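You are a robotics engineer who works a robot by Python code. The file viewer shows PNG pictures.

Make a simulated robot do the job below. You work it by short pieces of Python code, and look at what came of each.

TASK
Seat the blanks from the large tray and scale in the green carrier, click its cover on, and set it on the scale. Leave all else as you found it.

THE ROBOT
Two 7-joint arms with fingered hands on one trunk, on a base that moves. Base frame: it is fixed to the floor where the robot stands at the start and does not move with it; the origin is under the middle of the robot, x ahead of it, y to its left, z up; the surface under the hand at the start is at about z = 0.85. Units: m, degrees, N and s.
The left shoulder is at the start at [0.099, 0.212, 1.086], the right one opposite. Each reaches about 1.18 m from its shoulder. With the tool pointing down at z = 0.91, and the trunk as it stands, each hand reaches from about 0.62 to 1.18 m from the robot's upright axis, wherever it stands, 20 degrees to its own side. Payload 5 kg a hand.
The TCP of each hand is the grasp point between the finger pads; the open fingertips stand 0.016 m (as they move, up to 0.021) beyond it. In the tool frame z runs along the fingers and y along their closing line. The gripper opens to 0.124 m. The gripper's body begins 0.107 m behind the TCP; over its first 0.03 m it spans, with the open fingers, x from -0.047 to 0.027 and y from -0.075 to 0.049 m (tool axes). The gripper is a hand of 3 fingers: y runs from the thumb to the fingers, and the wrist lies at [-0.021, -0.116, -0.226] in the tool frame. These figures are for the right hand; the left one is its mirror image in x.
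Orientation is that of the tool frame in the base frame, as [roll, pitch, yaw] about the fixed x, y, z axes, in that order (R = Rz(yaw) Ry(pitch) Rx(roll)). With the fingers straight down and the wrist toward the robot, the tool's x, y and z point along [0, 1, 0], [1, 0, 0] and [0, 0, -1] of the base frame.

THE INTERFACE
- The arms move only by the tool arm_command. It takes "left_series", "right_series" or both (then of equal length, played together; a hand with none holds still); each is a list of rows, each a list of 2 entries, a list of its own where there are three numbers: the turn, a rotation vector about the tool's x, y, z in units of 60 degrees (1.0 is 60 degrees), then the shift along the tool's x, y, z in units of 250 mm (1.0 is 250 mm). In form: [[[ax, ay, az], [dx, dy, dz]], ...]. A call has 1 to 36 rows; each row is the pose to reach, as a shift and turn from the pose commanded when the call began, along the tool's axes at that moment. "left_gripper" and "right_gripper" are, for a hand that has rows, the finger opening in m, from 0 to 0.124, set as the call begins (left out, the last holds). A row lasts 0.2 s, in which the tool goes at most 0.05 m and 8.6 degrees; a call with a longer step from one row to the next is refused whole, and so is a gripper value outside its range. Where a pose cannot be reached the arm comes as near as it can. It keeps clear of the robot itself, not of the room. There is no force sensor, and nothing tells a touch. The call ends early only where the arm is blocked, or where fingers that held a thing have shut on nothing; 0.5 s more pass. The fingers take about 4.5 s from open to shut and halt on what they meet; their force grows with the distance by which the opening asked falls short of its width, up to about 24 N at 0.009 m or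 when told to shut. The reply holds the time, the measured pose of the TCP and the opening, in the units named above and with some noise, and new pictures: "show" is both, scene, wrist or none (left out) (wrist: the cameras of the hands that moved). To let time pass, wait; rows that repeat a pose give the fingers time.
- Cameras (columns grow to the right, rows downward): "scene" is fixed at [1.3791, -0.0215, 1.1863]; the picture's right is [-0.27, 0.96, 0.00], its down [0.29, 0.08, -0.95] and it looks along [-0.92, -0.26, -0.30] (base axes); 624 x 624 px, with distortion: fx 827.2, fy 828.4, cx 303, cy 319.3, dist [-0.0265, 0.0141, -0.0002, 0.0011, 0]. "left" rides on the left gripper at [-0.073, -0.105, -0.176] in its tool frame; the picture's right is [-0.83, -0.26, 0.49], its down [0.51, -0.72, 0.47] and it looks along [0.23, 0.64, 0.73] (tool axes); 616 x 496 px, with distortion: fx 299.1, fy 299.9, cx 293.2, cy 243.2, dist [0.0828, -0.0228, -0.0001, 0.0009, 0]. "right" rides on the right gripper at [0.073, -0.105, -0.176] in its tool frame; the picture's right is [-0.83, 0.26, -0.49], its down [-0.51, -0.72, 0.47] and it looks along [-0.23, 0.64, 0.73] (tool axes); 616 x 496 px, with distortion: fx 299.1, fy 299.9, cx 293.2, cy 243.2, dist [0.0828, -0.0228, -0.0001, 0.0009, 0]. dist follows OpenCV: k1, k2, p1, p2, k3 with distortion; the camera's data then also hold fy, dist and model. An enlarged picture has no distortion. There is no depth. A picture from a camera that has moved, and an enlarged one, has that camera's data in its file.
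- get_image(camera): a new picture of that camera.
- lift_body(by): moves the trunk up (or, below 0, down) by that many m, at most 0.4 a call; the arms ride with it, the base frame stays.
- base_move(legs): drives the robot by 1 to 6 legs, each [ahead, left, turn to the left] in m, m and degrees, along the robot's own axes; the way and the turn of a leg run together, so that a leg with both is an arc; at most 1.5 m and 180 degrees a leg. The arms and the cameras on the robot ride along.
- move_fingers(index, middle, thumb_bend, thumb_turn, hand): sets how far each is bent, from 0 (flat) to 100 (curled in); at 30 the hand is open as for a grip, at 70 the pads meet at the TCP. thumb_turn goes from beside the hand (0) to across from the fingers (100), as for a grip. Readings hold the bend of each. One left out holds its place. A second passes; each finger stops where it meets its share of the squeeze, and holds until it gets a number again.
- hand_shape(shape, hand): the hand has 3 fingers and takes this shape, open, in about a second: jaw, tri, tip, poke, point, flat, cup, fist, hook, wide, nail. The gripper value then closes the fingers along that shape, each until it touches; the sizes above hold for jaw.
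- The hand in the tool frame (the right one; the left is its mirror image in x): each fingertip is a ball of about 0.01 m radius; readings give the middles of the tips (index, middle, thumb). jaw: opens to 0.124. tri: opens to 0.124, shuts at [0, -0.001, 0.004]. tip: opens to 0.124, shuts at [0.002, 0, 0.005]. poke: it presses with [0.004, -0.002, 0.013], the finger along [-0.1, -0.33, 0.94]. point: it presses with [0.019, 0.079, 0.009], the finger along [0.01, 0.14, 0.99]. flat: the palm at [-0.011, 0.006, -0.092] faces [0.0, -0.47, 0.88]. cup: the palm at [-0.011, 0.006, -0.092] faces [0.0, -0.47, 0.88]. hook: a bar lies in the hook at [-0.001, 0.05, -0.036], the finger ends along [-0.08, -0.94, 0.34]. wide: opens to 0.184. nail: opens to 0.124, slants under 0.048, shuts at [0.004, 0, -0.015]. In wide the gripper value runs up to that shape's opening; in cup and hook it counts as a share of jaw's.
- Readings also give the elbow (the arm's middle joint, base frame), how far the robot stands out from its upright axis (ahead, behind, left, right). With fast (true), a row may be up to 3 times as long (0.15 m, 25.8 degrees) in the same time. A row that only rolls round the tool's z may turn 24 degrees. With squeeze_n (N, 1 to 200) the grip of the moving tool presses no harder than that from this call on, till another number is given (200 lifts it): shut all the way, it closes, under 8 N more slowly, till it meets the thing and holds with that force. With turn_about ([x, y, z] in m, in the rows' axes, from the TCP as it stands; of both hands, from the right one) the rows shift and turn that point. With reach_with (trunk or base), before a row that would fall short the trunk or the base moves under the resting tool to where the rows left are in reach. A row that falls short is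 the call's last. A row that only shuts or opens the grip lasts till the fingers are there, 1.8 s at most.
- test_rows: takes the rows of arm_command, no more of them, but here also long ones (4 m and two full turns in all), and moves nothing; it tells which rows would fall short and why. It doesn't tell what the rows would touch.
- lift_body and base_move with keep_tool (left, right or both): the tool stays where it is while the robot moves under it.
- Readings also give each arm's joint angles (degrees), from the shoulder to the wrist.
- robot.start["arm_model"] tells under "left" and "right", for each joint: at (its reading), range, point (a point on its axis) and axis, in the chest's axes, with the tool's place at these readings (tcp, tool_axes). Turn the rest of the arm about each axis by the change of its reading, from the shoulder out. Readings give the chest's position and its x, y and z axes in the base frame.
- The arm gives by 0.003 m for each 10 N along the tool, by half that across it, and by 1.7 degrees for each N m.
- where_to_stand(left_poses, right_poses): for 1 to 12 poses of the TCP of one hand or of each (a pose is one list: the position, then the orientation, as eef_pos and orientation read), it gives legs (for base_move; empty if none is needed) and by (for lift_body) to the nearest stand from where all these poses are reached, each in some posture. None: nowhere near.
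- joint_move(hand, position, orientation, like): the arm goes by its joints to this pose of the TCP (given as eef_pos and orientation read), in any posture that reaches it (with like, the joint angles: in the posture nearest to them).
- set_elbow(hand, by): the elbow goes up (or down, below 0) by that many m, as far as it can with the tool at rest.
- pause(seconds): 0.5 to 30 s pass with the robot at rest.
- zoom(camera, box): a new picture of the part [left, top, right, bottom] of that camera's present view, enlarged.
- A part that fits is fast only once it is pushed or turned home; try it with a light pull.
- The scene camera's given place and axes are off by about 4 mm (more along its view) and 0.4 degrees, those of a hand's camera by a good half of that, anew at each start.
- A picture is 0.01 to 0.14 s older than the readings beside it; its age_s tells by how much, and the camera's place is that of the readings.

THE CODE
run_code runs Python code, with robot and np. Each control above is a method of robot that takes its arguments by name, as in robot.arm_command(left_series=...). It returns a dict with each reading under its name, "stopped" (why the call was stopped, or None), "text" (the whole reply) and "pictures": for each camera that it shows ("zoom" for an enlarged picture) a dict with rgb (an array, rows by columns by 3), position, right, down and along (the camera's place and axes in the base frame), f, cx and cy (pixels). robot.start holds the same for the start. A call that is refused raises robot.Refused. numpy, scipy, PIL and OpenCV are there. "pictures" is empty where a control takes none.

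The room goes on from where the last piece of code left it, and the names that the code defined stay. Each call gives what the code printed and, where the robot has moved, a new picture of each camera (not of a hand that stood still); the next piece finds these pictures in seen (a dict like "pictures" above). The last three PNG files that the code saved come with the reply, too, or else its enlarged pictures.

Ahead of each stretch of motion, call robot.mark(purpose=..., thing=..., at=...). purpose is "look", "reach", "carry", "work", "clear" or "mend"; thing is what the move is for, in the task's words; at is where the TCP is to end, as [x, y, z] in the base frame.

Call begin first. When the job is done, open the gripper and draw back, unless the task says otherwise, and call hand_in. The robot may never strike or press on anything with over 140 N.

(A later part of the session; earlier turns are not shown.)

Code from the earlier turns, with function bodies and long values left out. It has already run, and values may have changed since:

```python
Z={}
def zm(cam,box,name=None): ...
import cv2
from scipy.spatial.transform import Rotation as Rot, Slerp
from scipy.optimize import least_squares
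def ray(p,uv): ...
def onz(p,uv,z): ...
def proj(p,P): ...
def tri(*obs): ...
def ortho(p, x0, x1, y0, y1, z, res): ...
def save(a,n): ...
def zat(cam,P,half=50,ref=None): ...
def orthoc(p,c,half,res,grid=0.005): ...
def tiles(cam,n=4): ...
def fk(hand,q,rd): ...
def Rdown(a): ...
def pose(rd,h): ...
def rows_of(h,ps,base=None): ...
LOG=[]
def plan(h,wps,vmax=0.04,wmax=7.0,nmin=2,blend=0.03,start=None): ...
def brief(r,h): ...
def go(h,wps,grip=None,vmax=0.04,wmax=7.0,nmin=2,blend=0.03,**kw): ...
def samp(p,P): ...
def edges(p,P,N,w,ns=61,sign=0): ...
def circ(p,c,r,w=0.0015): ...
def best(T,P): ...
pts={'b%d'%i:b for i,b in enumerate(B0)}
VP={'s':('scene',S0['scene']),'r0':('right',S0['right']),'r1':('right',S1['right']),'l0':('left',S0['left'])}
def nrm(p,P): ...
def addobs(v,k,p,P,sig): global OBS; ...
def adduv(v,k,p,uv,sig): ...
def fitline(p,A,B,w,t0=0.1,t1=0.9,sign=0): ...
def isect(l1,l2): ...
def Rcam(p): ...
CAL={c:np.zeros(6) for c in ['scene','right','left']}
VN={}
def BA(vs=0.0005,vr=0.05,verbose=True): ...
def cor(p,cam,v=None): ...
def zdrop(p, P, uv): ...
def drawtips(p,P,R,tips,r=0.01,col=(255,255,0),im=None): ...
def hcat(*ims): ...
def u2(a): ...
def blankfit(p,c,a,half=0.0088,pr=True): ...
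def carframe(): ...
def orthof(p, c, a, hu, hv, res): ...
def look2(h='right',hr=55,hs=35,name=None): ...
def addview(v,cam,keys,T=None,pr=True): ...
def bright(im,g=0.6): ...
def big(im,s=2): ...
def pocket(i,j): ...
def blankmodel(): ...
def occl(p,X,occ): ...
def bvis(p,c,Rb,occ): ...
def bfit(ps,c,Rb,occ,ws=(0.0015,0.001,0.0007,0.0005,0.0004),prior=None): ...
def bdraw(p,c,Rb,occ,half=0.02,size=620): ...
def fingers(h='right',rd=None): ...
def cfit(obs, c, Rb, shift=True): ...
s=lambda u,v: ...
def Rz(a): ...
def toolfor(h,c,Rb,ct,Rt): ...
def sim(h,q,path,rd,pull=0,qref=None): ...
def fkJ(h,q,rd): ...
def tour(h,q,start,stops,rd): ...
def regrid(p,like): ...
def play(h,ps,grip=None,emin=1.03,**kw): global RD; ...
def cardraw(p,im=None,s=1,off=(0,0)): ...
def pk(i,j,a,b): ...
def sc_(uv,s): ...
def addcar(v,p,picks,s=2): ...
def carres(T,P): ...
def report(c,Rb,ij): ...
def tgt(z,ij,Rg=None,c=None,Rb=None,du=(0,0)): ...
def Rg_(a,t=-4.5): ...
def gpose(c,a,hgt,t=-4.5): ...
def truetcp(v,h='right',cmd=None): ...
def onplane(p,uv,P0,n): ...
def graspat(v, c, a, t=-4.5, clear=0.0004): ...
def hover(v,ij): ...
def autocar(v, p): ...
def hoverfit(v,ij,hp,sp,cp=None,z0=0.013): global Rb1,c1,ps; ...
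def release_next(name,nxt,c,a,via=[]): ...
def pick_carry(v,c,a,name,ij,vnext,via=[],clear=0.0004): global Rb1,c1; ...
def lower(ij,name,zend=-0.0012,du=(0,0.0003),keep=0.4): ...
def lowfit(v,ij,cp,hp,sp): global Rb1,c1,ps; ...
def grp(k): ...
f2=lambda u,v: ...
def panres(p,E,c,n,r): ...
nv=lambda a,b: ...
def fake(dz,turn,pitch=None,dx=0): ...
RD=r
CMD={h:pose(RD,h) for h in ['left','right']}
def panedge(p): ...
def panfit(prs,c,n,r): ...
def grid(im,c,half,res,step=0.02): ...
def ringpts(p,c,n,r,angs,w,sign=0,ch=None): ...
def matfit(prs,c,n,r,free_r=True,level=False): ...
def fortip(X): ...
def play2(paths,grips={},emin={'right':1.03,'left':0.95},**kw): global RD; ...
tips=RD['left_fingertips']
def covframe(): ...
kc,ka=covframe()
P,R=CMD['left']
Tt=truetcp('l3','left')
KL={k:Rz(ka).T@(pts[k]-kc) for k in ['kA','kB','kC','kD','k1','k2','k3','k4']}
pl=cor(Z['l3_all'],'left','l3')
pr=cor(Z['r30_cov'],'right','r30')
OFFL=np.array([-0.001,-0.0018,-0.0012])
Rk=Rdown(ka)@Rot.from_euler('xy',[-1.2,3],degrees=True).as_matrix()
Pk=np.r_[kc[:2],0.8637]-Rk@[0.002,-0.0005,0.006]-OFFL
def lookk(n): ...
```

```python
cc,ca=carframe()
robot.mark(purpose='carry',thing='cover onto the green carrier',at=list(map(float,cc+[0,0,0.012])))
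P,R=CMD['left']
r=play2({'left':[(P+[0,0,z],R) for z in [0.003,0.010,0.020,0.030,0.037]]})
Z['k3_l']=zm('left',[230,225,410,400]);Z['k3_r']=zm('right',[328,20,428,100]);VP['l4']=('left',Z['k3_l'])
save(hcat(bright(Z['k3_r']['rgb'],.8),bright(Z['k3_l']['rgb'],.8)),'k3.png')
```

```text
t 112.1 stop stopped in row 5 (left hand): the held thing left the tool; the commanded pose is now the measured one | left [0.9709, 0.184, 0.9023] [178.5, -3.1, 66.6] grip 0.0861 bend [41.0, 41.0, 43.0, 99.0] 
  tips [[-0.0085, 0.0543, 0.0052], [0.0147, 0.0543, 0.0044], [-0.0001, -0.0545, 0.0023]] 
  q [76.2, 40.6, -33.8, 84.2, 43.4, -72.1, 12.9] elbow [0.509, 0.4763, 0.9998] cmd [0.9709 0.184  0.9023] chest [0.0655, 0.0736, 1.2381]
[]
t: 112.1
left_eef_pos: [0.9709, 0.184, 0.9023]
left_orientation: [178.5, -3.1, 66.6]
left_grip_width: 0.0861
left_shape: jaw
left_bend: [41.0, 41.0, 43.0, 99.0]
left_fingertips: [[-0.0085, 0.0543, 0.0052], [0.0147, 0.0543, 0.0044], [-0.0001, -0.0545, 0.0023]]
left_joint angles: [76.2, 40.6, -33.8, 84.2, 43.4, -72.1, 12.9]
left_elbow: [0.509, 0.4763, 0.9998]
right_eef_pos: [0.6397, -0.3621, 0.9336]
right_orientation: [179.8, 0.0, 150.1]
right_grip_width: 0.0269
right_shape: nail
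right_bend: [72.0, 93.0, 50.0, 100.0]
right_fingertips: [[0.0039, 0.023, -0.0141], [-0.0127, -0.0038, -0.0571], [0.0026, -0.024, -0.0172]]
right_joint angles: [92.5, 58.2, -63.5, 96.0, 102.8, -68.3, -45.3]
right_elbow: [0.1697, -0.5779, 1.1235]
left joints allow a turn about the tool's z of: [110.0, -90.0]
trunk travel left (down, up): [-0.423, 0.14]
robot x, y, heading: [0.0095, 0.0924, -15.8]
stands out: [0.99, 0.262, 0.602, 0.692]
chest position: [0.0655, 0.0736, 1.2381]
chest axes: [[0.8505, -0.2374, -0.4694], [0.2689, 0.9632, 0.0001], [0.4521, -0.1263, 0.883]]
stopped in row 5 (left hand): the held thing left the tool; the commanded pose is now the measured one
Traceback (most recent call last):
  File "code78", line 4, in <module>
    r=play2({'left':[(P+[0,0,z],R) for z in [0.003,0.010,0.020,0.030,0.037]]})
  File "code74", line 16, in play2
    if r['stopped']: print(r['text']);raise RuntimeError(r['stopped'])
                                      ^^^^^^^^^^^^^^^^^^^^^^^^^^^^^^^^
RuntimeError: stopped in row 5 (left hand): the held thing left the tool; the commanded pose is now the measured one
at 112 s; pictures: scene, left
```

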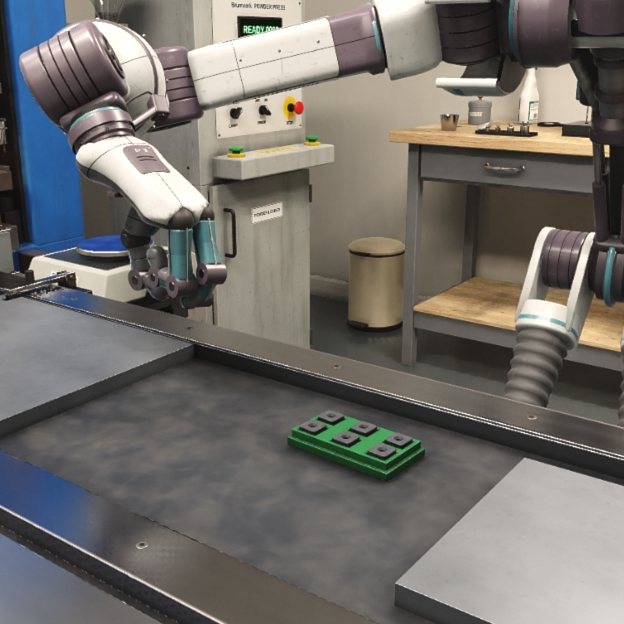

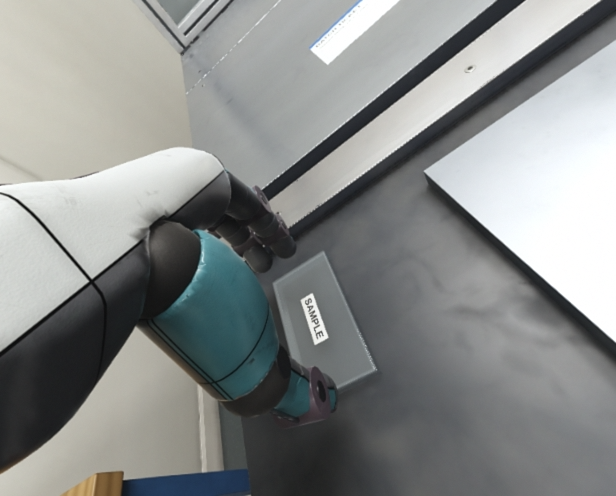

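```python
Z['k3_l']=zm('left',[250,240,410,400]);Z['k3_r']=zm('right',[318,20,418,100]);VP['l4']=('left',Z['k3_l'])
pr=cor(Z['k2_r'],'right','r30')
def covdraw(p,c,Rc,im=None,s=1,H=0.013,col=(255,60,60)):
    im=big(bright(p['rgb'],.8),s) if im is None else im
    V=[np.array([.0526*i,.0289*j,0]) for i,j in [(1,1),(1,-1),(-1,-1),(-1,1),(1,1)]]
    for dz in [0,-H]:
        for A,B in zip(V,V[1:]):
            for uv in proj(p,c+(np.linspace(A,B,int(np.linalg.norm(B-A)/0.003)+1)+[0,0,dz])@Rc.T):
                q=(uv+0.5)*s-0.5;cv2.circle(im,(int(round(q[0])),int(round(q[1]))),1,col,-1)
    return im
r2=[l[2] for l in LOG if abs(l[2]['t']-111.0)<0.06][0];P2,R2=pose(r2,'left')
for t in r2['left_fingertips']: print(P2+R2@t)
q=dict(pr);q.update(rgb=big(bright(pr['rgb']),2),f=pr['f']*2,cx=pr['cx']*2+.5,cy=pr['cy']*2+.5)
im=drawtips(q,P2,R2,r2['left_fingertips']);im=covdraw(q,kc+u2(ka)*0.0025,Rz(ka),im);save(im,'o.png')
save(big(bright(Z['k3_l']['rgb'],.8)),'o2.png')
```

```text
[1.0238 0.1539 0.8666]
[1.033  0.1751 0.8684]
[0.9171 0.209  0.8647]
at 112 s; pictures: o.png, o2.png
```

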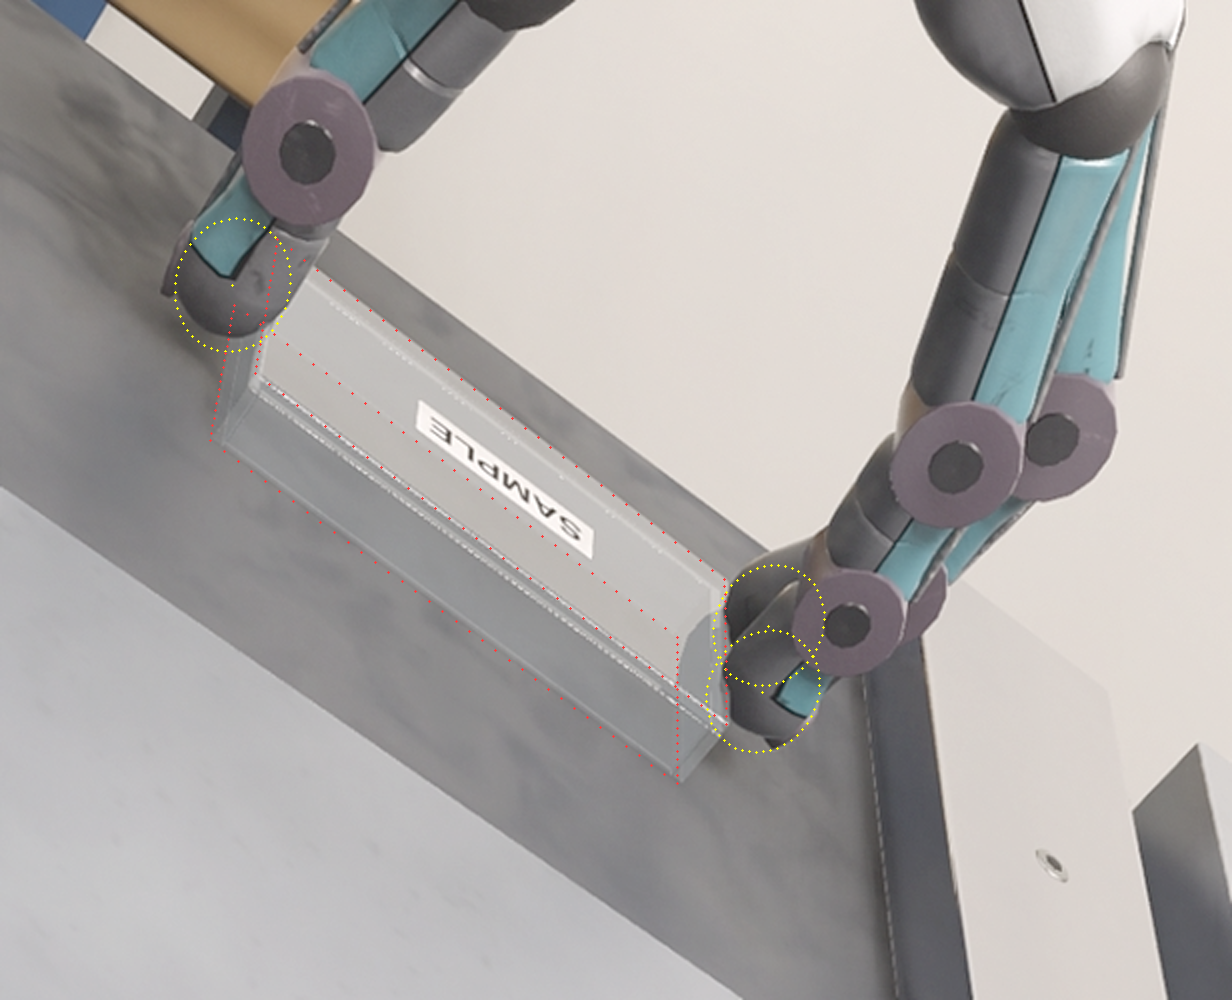

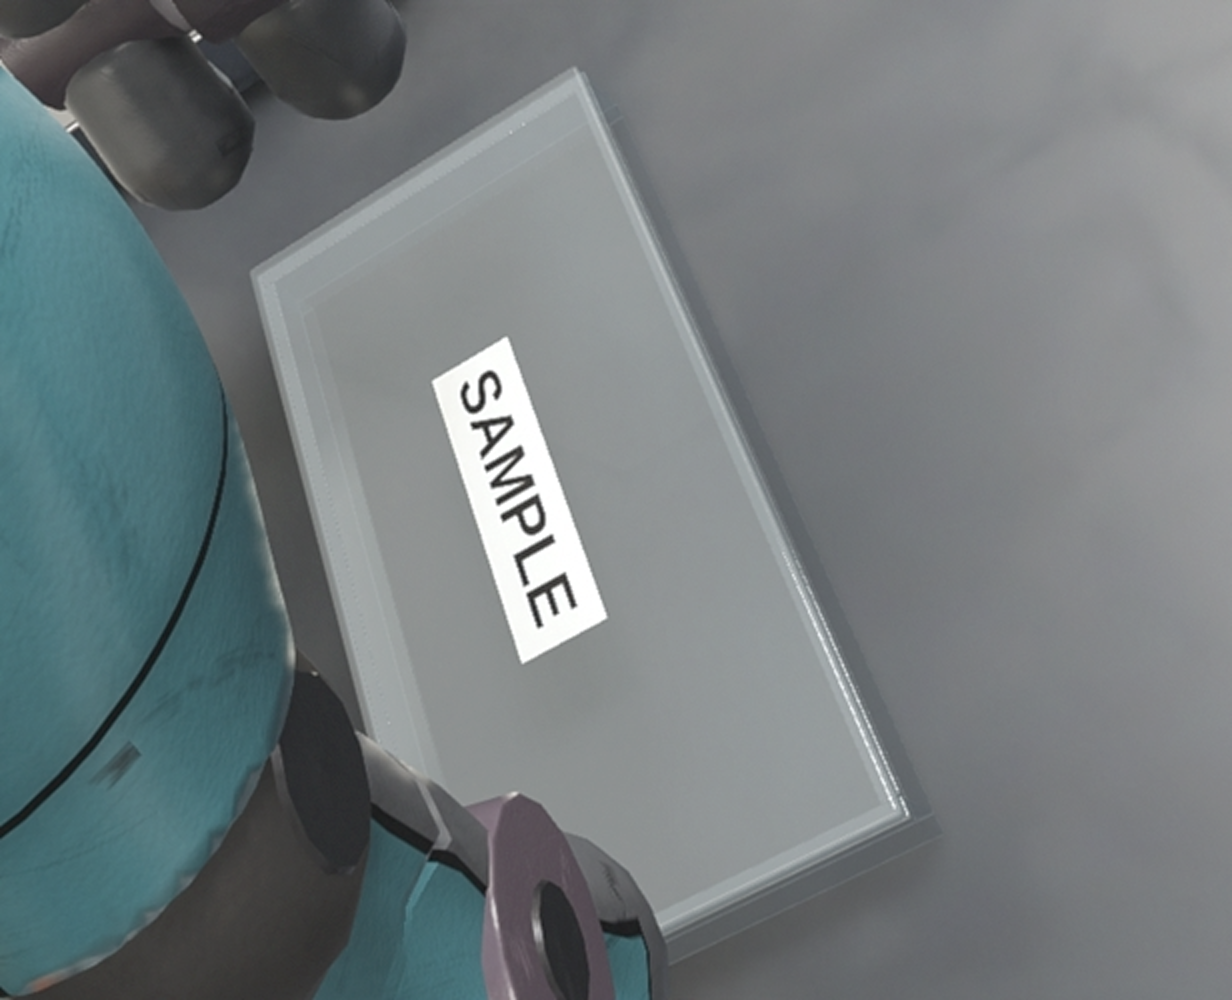

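```python
def kfit(obs,c,Rc,level=False,zfix=None):
    def un(x):
        R=Rot.from_rotvec(np.array([0,0,x[5]])*0.02 if level else x[3:]*0.02).as_matrix()@Rc;C=c+x[:3]*1e-3
        if zfix: C[2]=zfix
        return C,R
    def res(x):
        C,R=un(x);r=[]
        for p,k,uv in obs:
            X=C+R@(KL[k] if k in KL else KL[k[:2]]-[0,0,KH])
            r+=list((proj(p,X)[0]-uv)/p['f']*((X-p['position'])@p['along'])*1e3)
        return np.r_[r,x*1e-4]
    f=least_squares(res,np.zeros(6),loss='soft_l1',f_scale=0.3);print('res',np.round(f.fun[:-6],1));return un(f.x)
KH=0.013
for k,(i,j) in dict(kA=(1,1),kB=(1,-1),kC=(-1,-1),kD=(-1,1)).items(): KL[k]=np.array([.0527*i,.0288*j,0])
pl=cor(Z['k3_l'],'left')
kc2,Rk2=kfit([(pl,k,sc_(uv,2)) for k,uv in dict(kA=(250,272),kB=(577,66),kC=(908,813),k1=(432,381),k2=(507,336),k3=(607,616),k4=(523,664)).items()],kc,Rz(ka),True,kc[2])
ka2=Rot.from_matrix(Rk2).as_euler('xyz',degrees=True)[2];print(kc2,ka2)
P,R=CMD['left'];VN['l4']=np.zeros(6)
est=[truetcp('l4','left')-P,fk('left',RD['left_joint angles'],RD)[0]-P,np.zeros(3)];print(est);OFFL=np.mean(est,0)
Rk=Rg_(ka2,-0.4);Pk=np.r_[kc2[:2],0.8612]-Rk@[0.002,0.0005,0.005]-OFFL;print(Pk)
robot.mark(purpose='mend',thing='grip the cover anew, lower down',at=list(map(float,Pk)))
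Rm=Rot.from_matrix([R,Rk]).mean().as_matrix()
path=[((P+Pk)/2*[1,1,0]+[0,0,P[2]-0.002],Rm)]+[(np.r_[Pk[:2],z],Rk) for z in [0.897,0.893,0.890,0.887,0.884]]+[(Pk+[0,0,z],Rk) for z in [0.012,0.006,0.002,0]]
r=play2({'left':path},grips={'left':0.124})
def lookk(n):
    Z[n+'_l']=zm('left',[200,190,420,470]);Z[n+'_r']=zm('right',[318,35,418,115])
    P2,R2=pose(RD,'left');print([np.round((P2+R2@t)[2],4) for t in RD['left_fingertips']])
    save(hcat(big(bright(Z[n+'_r']['rgb'][40:440,30:490],.7),1.5),bright(Z[n+'_l']['rgb'],.8)),n+'.png')
lookk('k4')
```

```text
res [ 0.2  0.1 -0.  -0.2 -0.4 -0.4  0.1  0.1  0.1  0.1  0.1  0.2 -0.1 -0. ]
[0.9767 0.1829 0.8653] -23.316832791587146
[array([-0.0012,  0.0009, -0.0008]), array([-0.0006,  0.0005, -0.0011]), array([0., 0., 0.])]
[0.976  0.1808 0.8668]
t 114.6 stop None | left [0.9756, 0.1808, 0.8657] [179.6, 0.0, 66.5] grip 0.1178 bend [31.0, 30.0, 33.0, 97.0] 
  tips [[-0.0086, 0.0702, 0.0038], [0.0163, 0.0718, 0.0048], [0.0003, -0.0725, 0.0024]] 
  q [74.9, 39.1, -33.2, 80.3, 45.3, -69.5, 11.3] elbow [0.5063, 0.47, 0.988] cmd [0.976  0.1808 0.8668] chest [0.0657, 0.0737, 1.238]
[]
[np.float64(0.8624), np.float64(0.8614), np.float64(0.8628)]
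at 115 s; pictures: scene, left, k4.png
```

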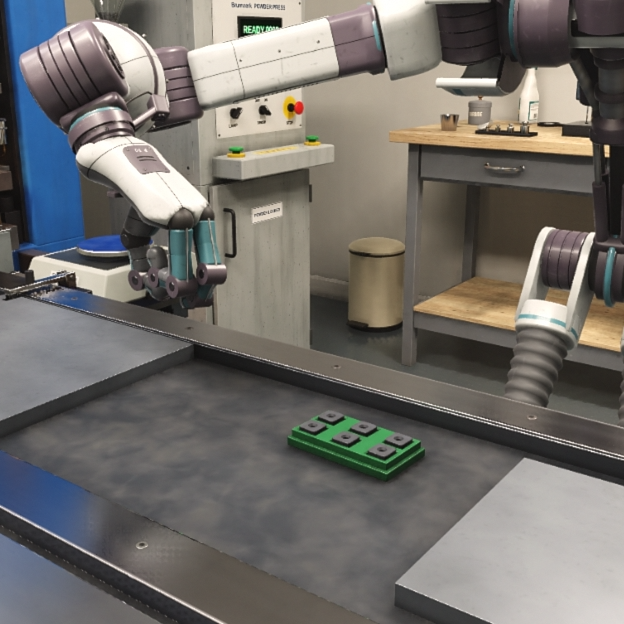

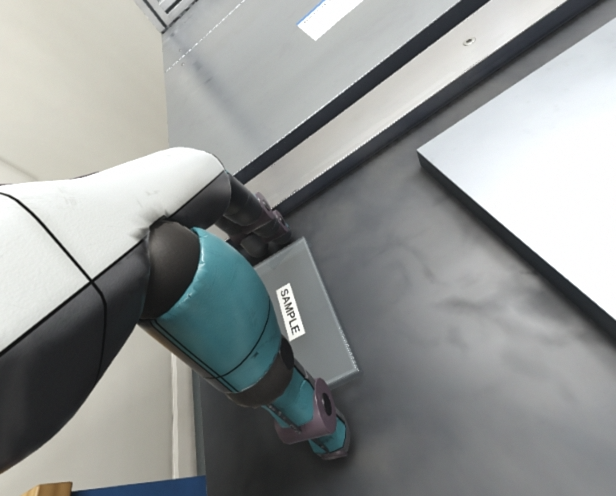

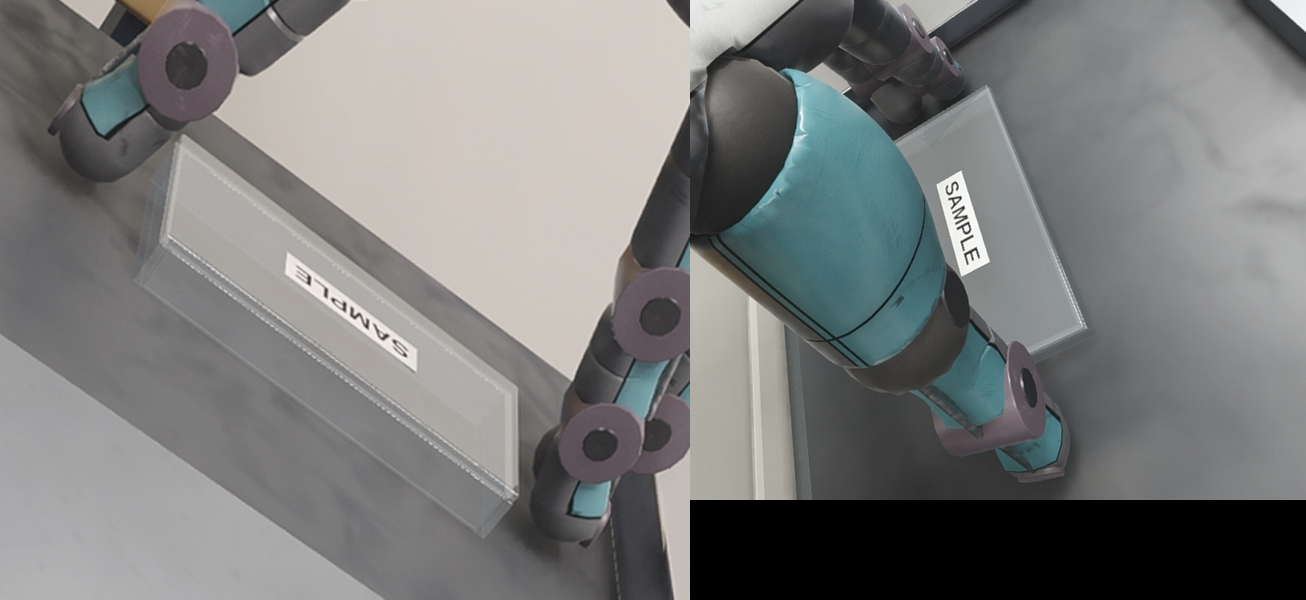

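```python
r=play2({'left':[CMD['left']]},grips={'left':0.09},squeeze_n=8)
lookk('k5')
```

```text
t 115.8 stop None | left [0.9756, 0.181, 0.8657] [179.6, 0.0, 66.5] grip 0.1039 bend [36.0, 36.0, 38.0, 98.0] 
  tips [[-0.0082, 0.0621, 0.0049], [0.0161, 0.0634, 0.0056], [0.0004, -0.0598, 0.0037]] 
  q [74.9, 39.2, -33.2, 80.3, 45.3, -69.5, 11.3] elbow [0.5063, 0.47, 0.988] cmd [0.976  0.1808 0.8668] chest [0.0657, 0.0737, 1.238]
[]
[np.float64(0.8612), np.float64(0.8605), np.float64(0.8616)]
at 116 s; pictures: scene, left, k5.png
```

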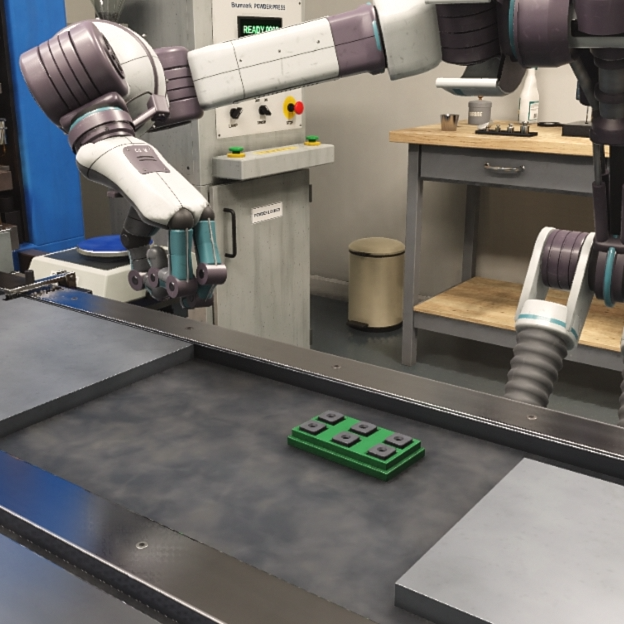

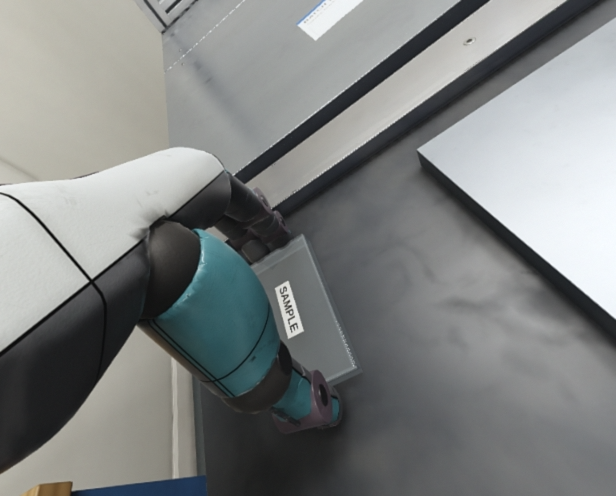

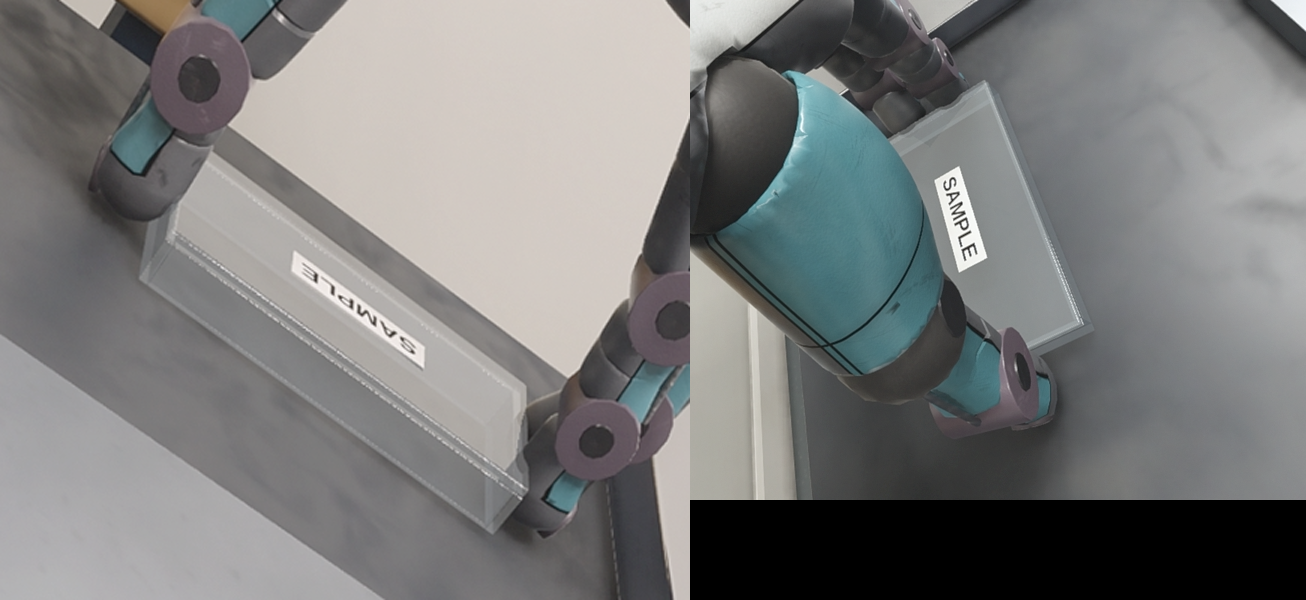

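```python
cc,ca=carframe()
robot.mark(purpose='carry',thing='cover onto the green carrier',at=list(map(float,cc+[0,0,0.008])))
P,R=CMD['left']
def labelc(p):
    g=p['rgb'].mean(2);m=cv2.morphologyEx((g>200).astype(np.uint8),cv2.MORPH_CLOSE,np.ones((9,9),np.uint8));m[:120]=0;m[330:]=0;m[:,:200]=0;m[:,345:]=0
    cs,_=cv2.findContours(m,cv2.RETR_EXTERNAL,cv2.CHAIN_APPROX_NONE);M=cv2.moments(cv2.convexHull(max(cs,key=cv2.contourArea)));return np.array([M['m10'],M['m01']])/M['m00']
l0=labelc(Z['k5_l'])
r=play2({'left':[(P+[0,0,z],R) for z in [0.003,0.010,0.020,0.030,0.038]]})
Z['k6_l']=zm('left',[200,190,420,470]);l1=labelc(Z['k6_l']);print(l0,l1)
assert np.linalg.norm(l1-l0)<4
ck=kc2+u2(ka2)*0.001+[0,0,0.038+0.0017]
Pt,Rt=toolfor('left',ck,Rz(ka2),cc+[0,0,KH+0.010],Rz(ca-180));print(Pt)
r=play2({'left':plan('left',[(Pt+[0,0,0.018],Rt),(Pt,Rt)],vmax=0.032,wmax=6.5,blend=0.018)})
def lookc(n):
    Z[n+'_l']=zm('left',[235,225,405,400]);Z[n+'_r']=zm('right',[245,118,355,218]);Z[n+'_s']=zm('scene',[278,352,434,492]);VP[n]=('left',Z[n+'_l'])
    for c in 'lrs': save(big(bright(Z[n+'_'+c]['rgb'],.75)),n+c+'.png')
lookc('k7')
```

```text
t 117.2 stop None | left [0.9753, 0.1824, 0.904] [179.6, 0.0, 66.5] grip 0.1039 bend [36.0, 36.0, 37.0, 98.0] 
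  tips [[-0.0082, 0.0621, 0.0049], [0.0149, 0.062, 0.0054], [0.0004, -0.0598, 0.0037]] 
  q [77.1, 39.5, -32.6, 81.6, 46.2, -72.8, 11.6] elbow [0.5153, 0.4718, 1.002] cmd [0.976  0.1808 0.9048] chest [0.0657, 0.0736, 1.238]
[]
[269.7424 219.6902] [270.0452 221.2174]
[ 0.7341 -0.1509  0.89  ]
t 121.0 stop None | left [0.7332, -0.1499, 0.8906] [179.5, -0.2, -24.7] grip 0.1037 bend [36.0, 36.0, 37.0, 98.0] 
  tips [[-0.0082, 0.0621, 0.0044], [0.0161, 0.0624, 0.0045], [-0.0011, -0.0599, 0.0044]] 
  q [82.9, 18.5, -46.4, 81.3, 80.4, -87.6, -52.0] elbow [0.5528, 0.2899, 0.9839] cmd [ 0.7341 -0.1509  0.89  ] chest [0.0657, 0.0741, 1.2386]
[]
at 121 s; pictures: scene, left, k7l.png, k7r.png, k7s.png
```

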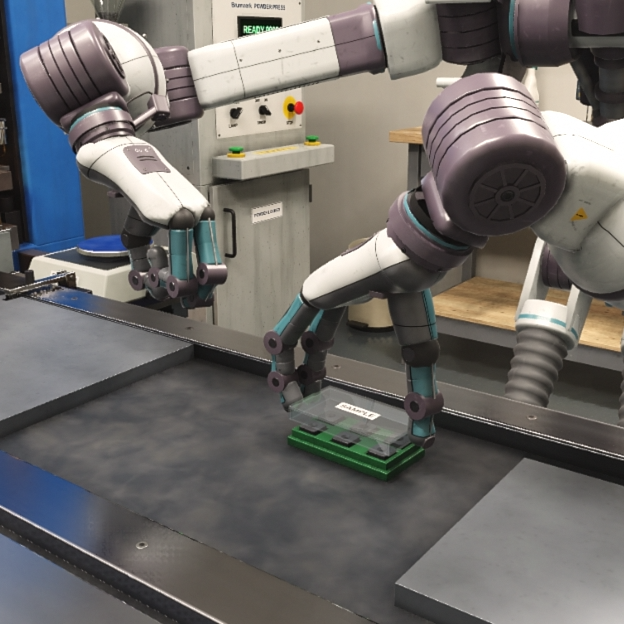

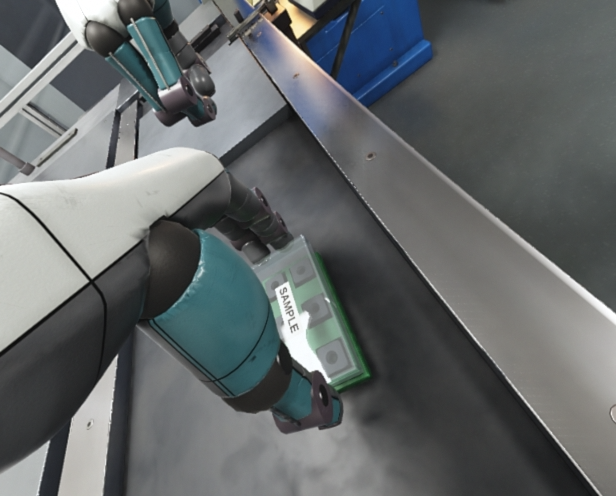

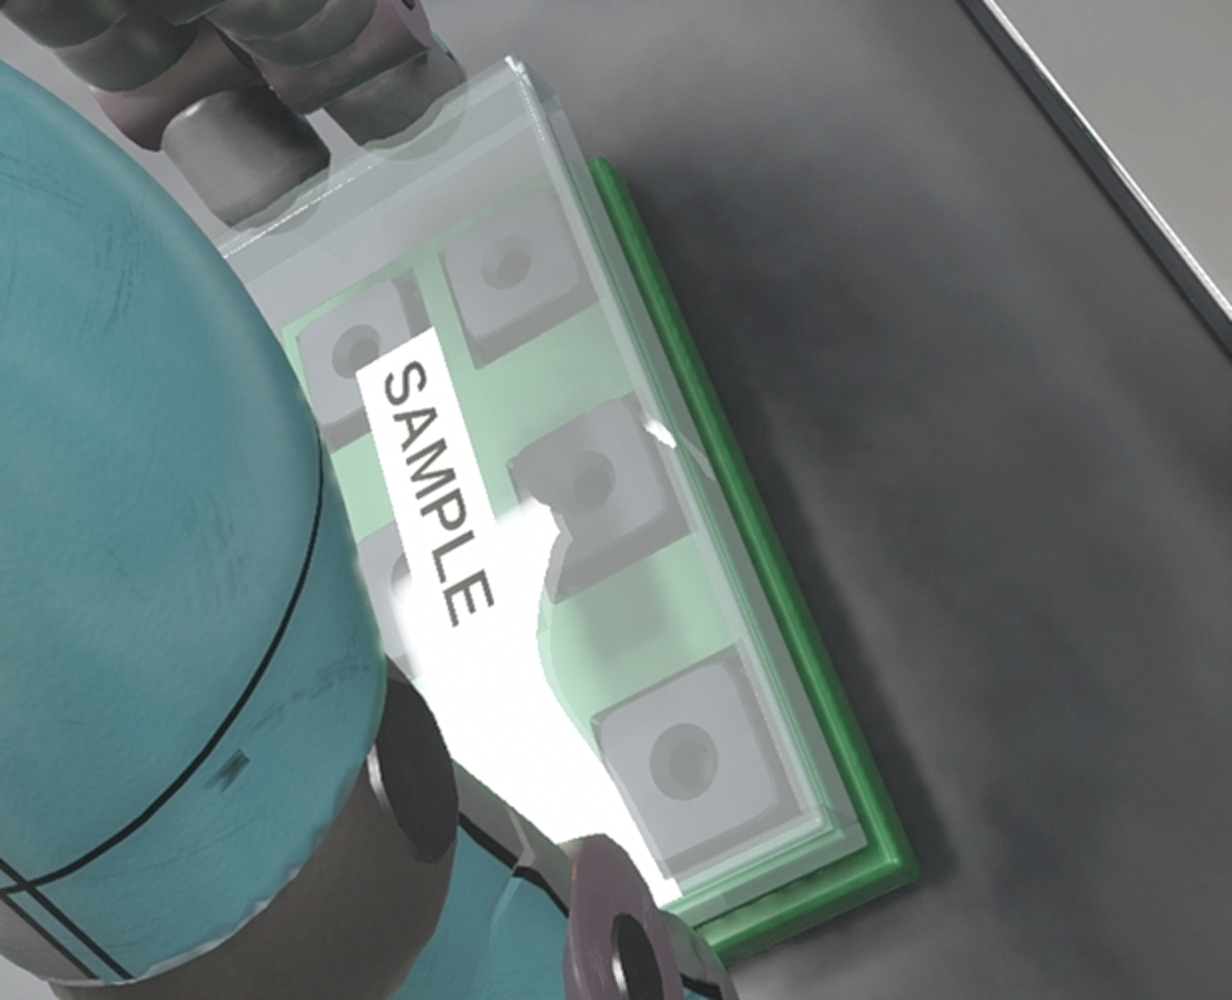

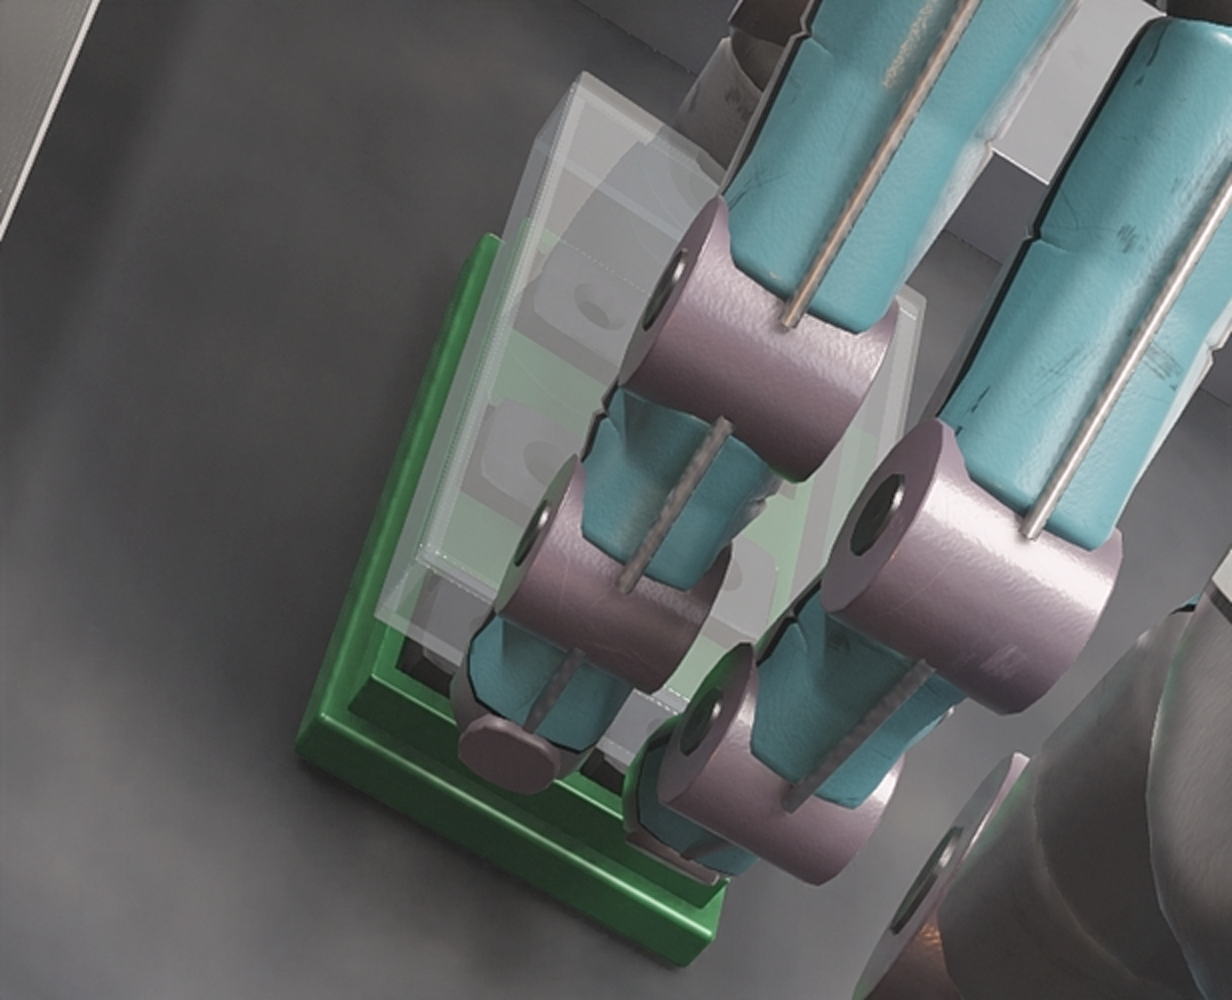

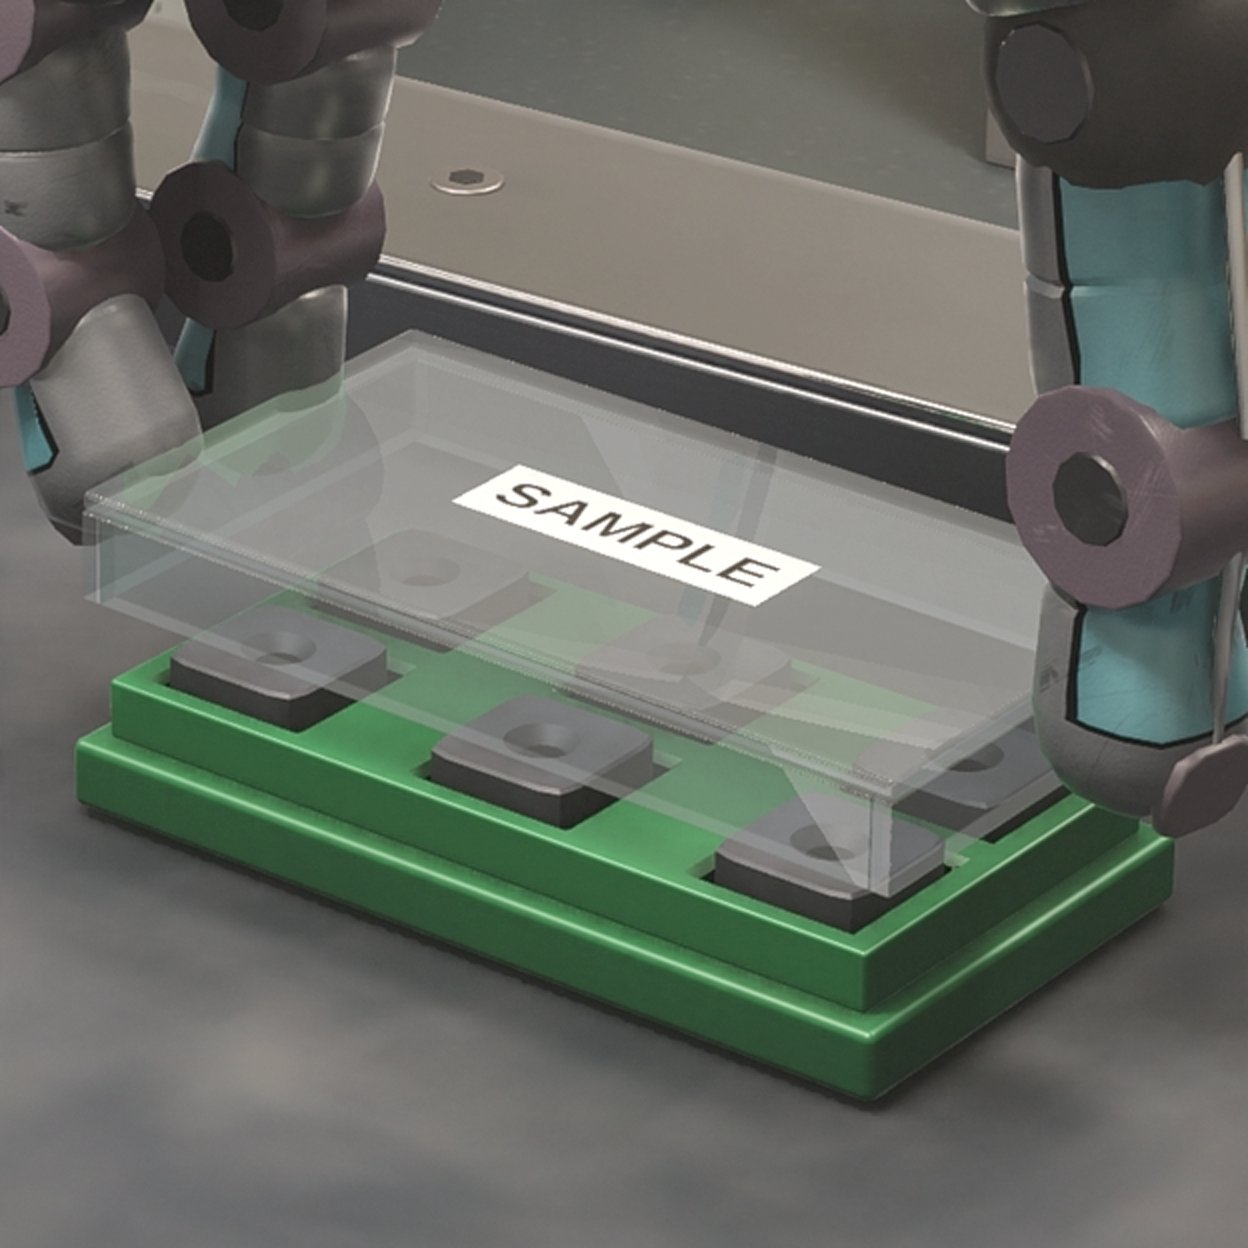

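```python
def covfit(n,sp,rp_,cp,lp=None):
    global ck,Rck
    VP[n+'R']=('right',Z[n+'_r']);addcar(n+'R',Z[n+'_r'],cp)
    ref=VP[n+'R'];addview(n+'R','right',['s0','s1'],pr=False);BA(0.001,0.08,verbose=False)
    s=cor(Z[n+'_s'],'scene');r_=cor(Z[n+'_r'],'right',n+'R');cc,ca=carframe()
    ck,Rck=kfit([(s,k,sc_(uv,2)) for k,uv in sp.items()]+[(r_,k,sc_(uv,2)) for k,uv in rp_.items()],cc+[0,0,0.02],Rz(ca-180))
    print('rim centre vs carrier top (u,v,z)',np.round(Rz(ca).T@(ck+Rck@[0,0,-KH]-cc)*1e3,2),'rpy',np.round(Rot.from_matrix(Rz(ca-180).T@Rck).as_euler('xyz',degrees=True),2))
    return s,r_
KH=0.0125
s,r_=covfit('k7',dict(kA=(86,492),kB=(413,329),kD=(893,778),kAb=(83,600),kDb=(889,898),k1=(452,501),k2=(520,464),k3=(822,567),k4=(755,607)),dict(kC=(583,70),kB=(420,543),kBb=(374,615),kD=(926,298)),[((-.05,.026),(371,674)),((-.05,-.026),(727,878)),((.05,.026),(528,216))])
cc,ca=carframe()
for nm,uv in dict(A=(112,683),D=(865,952)).items(): print(nm,Rz(ca).T@(onz(s,sc_(uv,2),cc[2])-cc))
save(covdraw(s,ck,Rck,s=2,H=KH),'o.png')
def ktgt(z,du=(0,0)):
    cc,ca=carframe();return toolfor('left',ck,Rck,cc+[0,0,KH+z]+Rz(ca)@[du[0],du[1],0],Rz(ca-180))
print(ktgt(0.002)[0]-CMD['left'][0])
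```

```text
res [ 0.1 -0.1  0.2 -0.   0.   0.   0.6 -0.4  0.  -0.7 -0.6  0.4 -0.5  0.5 -0.5  0.4 -0.5  0.2 -0.1 -0.3  0.5  0.1 -0.1 -0.3 -0.1 -0.1]
rim centre vs carrier top (u,v,z) [0.66 1.62 9.6 ] rpy [-0.47 -0.57 -0.16]
A [-0.0494 -0.0263  0.    ]
D [ 0.0494 -0.0255  0.    ]
[ 0.001  -0.0014 -0.0076]
at 121 s; pictures: o.png
```

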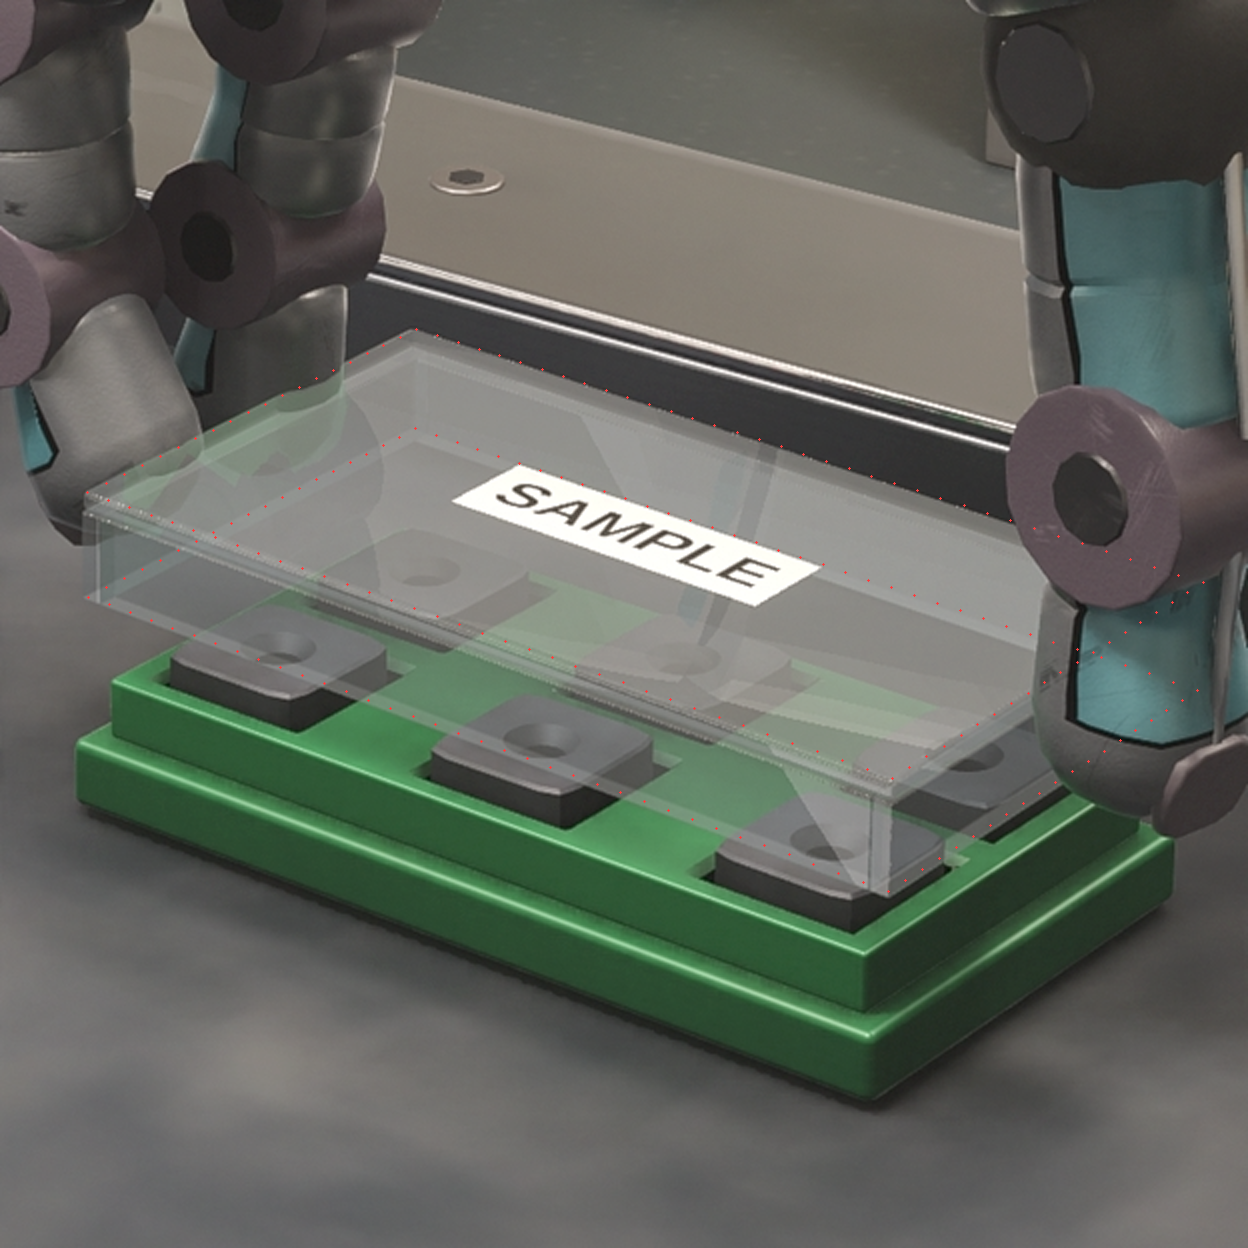

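```python
def shift(a,b,box):
    x0,y0,x1,y1=box;f=lambda im:(im[...,1].astype(np.float32)-im[...,0])/(im.astype(np.float32).sum(2)+30)
    A=f(a)[y0:y1,x0:x1].copy();B=f(b)[y0:y1,x0:x1].copy();W=np.eye(2,3,dtype=np.float32)
    cv2.findTransformECC(A,B,W,cv2.MOTION_TRANSLATION,(3,100,1e-6),None,3);return W[:,2]
for nm,b in dict(A=(15,262,60,325),D=(405,440,470,480),C=(570,290,610,375)).items(): print(nm,shift(Z['s_car']['rgb'],Z['carn']['rgb'],b)*0.21,'mm')
KH=0.013
for k,(i,j) in dict(k1=(1,1),k2=(1,-1),k3=(-1,-1),k4=(-1,1)).items(): KL[k]=np.array([.0201*i,.0061*j,0.0002])
s,r_=covfit('k7',dict(kA=(86,492),kB=(413,329),kD=(893,778),kAb=(83,600),kDb=(889,898),k1=(452,501),k2=(520,464),k3=(822,567),k4=(755,607)),dict(kC=(583,70),kB=(420,543),kBb=(374,615),kD=(926,298)),[])
Pt,Rt=ktgt(0.0018)
robot.mark(purpose='carry',thing='cover onto the green carrier',at=list(map(float,Pt-[0,0,0.008])))
r=play2({'left':[ktgt(z) for z in [0.0075,0.0045,0.0025,0.0018]]})
lookc('k8')
```

```text
A [-0.1625 -0.0074] mm
D [-0.0855  0.0808] mm
C [-0.1268  0.0179] mm
res [-0.  -0.1  0.1 -0.1 -0.1  0.1  0.4 -0.1 -0.1 -0.2 -0.1  0.1 -0.   0.2  0.1  0.1  0.1 -0.  -0.1 -0.2  0.7  0.1 -0.2  0.1 -0.   0. ]
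rim centre vs carrier top (u,v,z) [0.55 1.48 9.15] rpy [-0.49 -0.66 -0.14]
t 122.2 stop None | left [0.7349, -0.1508, 0.8833] [-179.7, -0.3, -24.6] grip 0.1037 bend [36.0, 36.0, 37.0, 98.0] 
  tips [[-0.0082, 0.0621, 0.0044], [0.0161, 0.0624, 0.0045], [-0.0011, -0.0599, 0.0044]] 
  q [82.8, 18.3, -46.8, 80.8, 79.7, -87.4, -52.3] elbow [0.553, 0.2879, 0.9825] cmd [ 0.735  -0.1521  0.8827] chest [0.0656, 0.0737, 1.2386]
[]
at 122 s; pictures: scene, left, k8l.png, k8r.png, k8s.png
```

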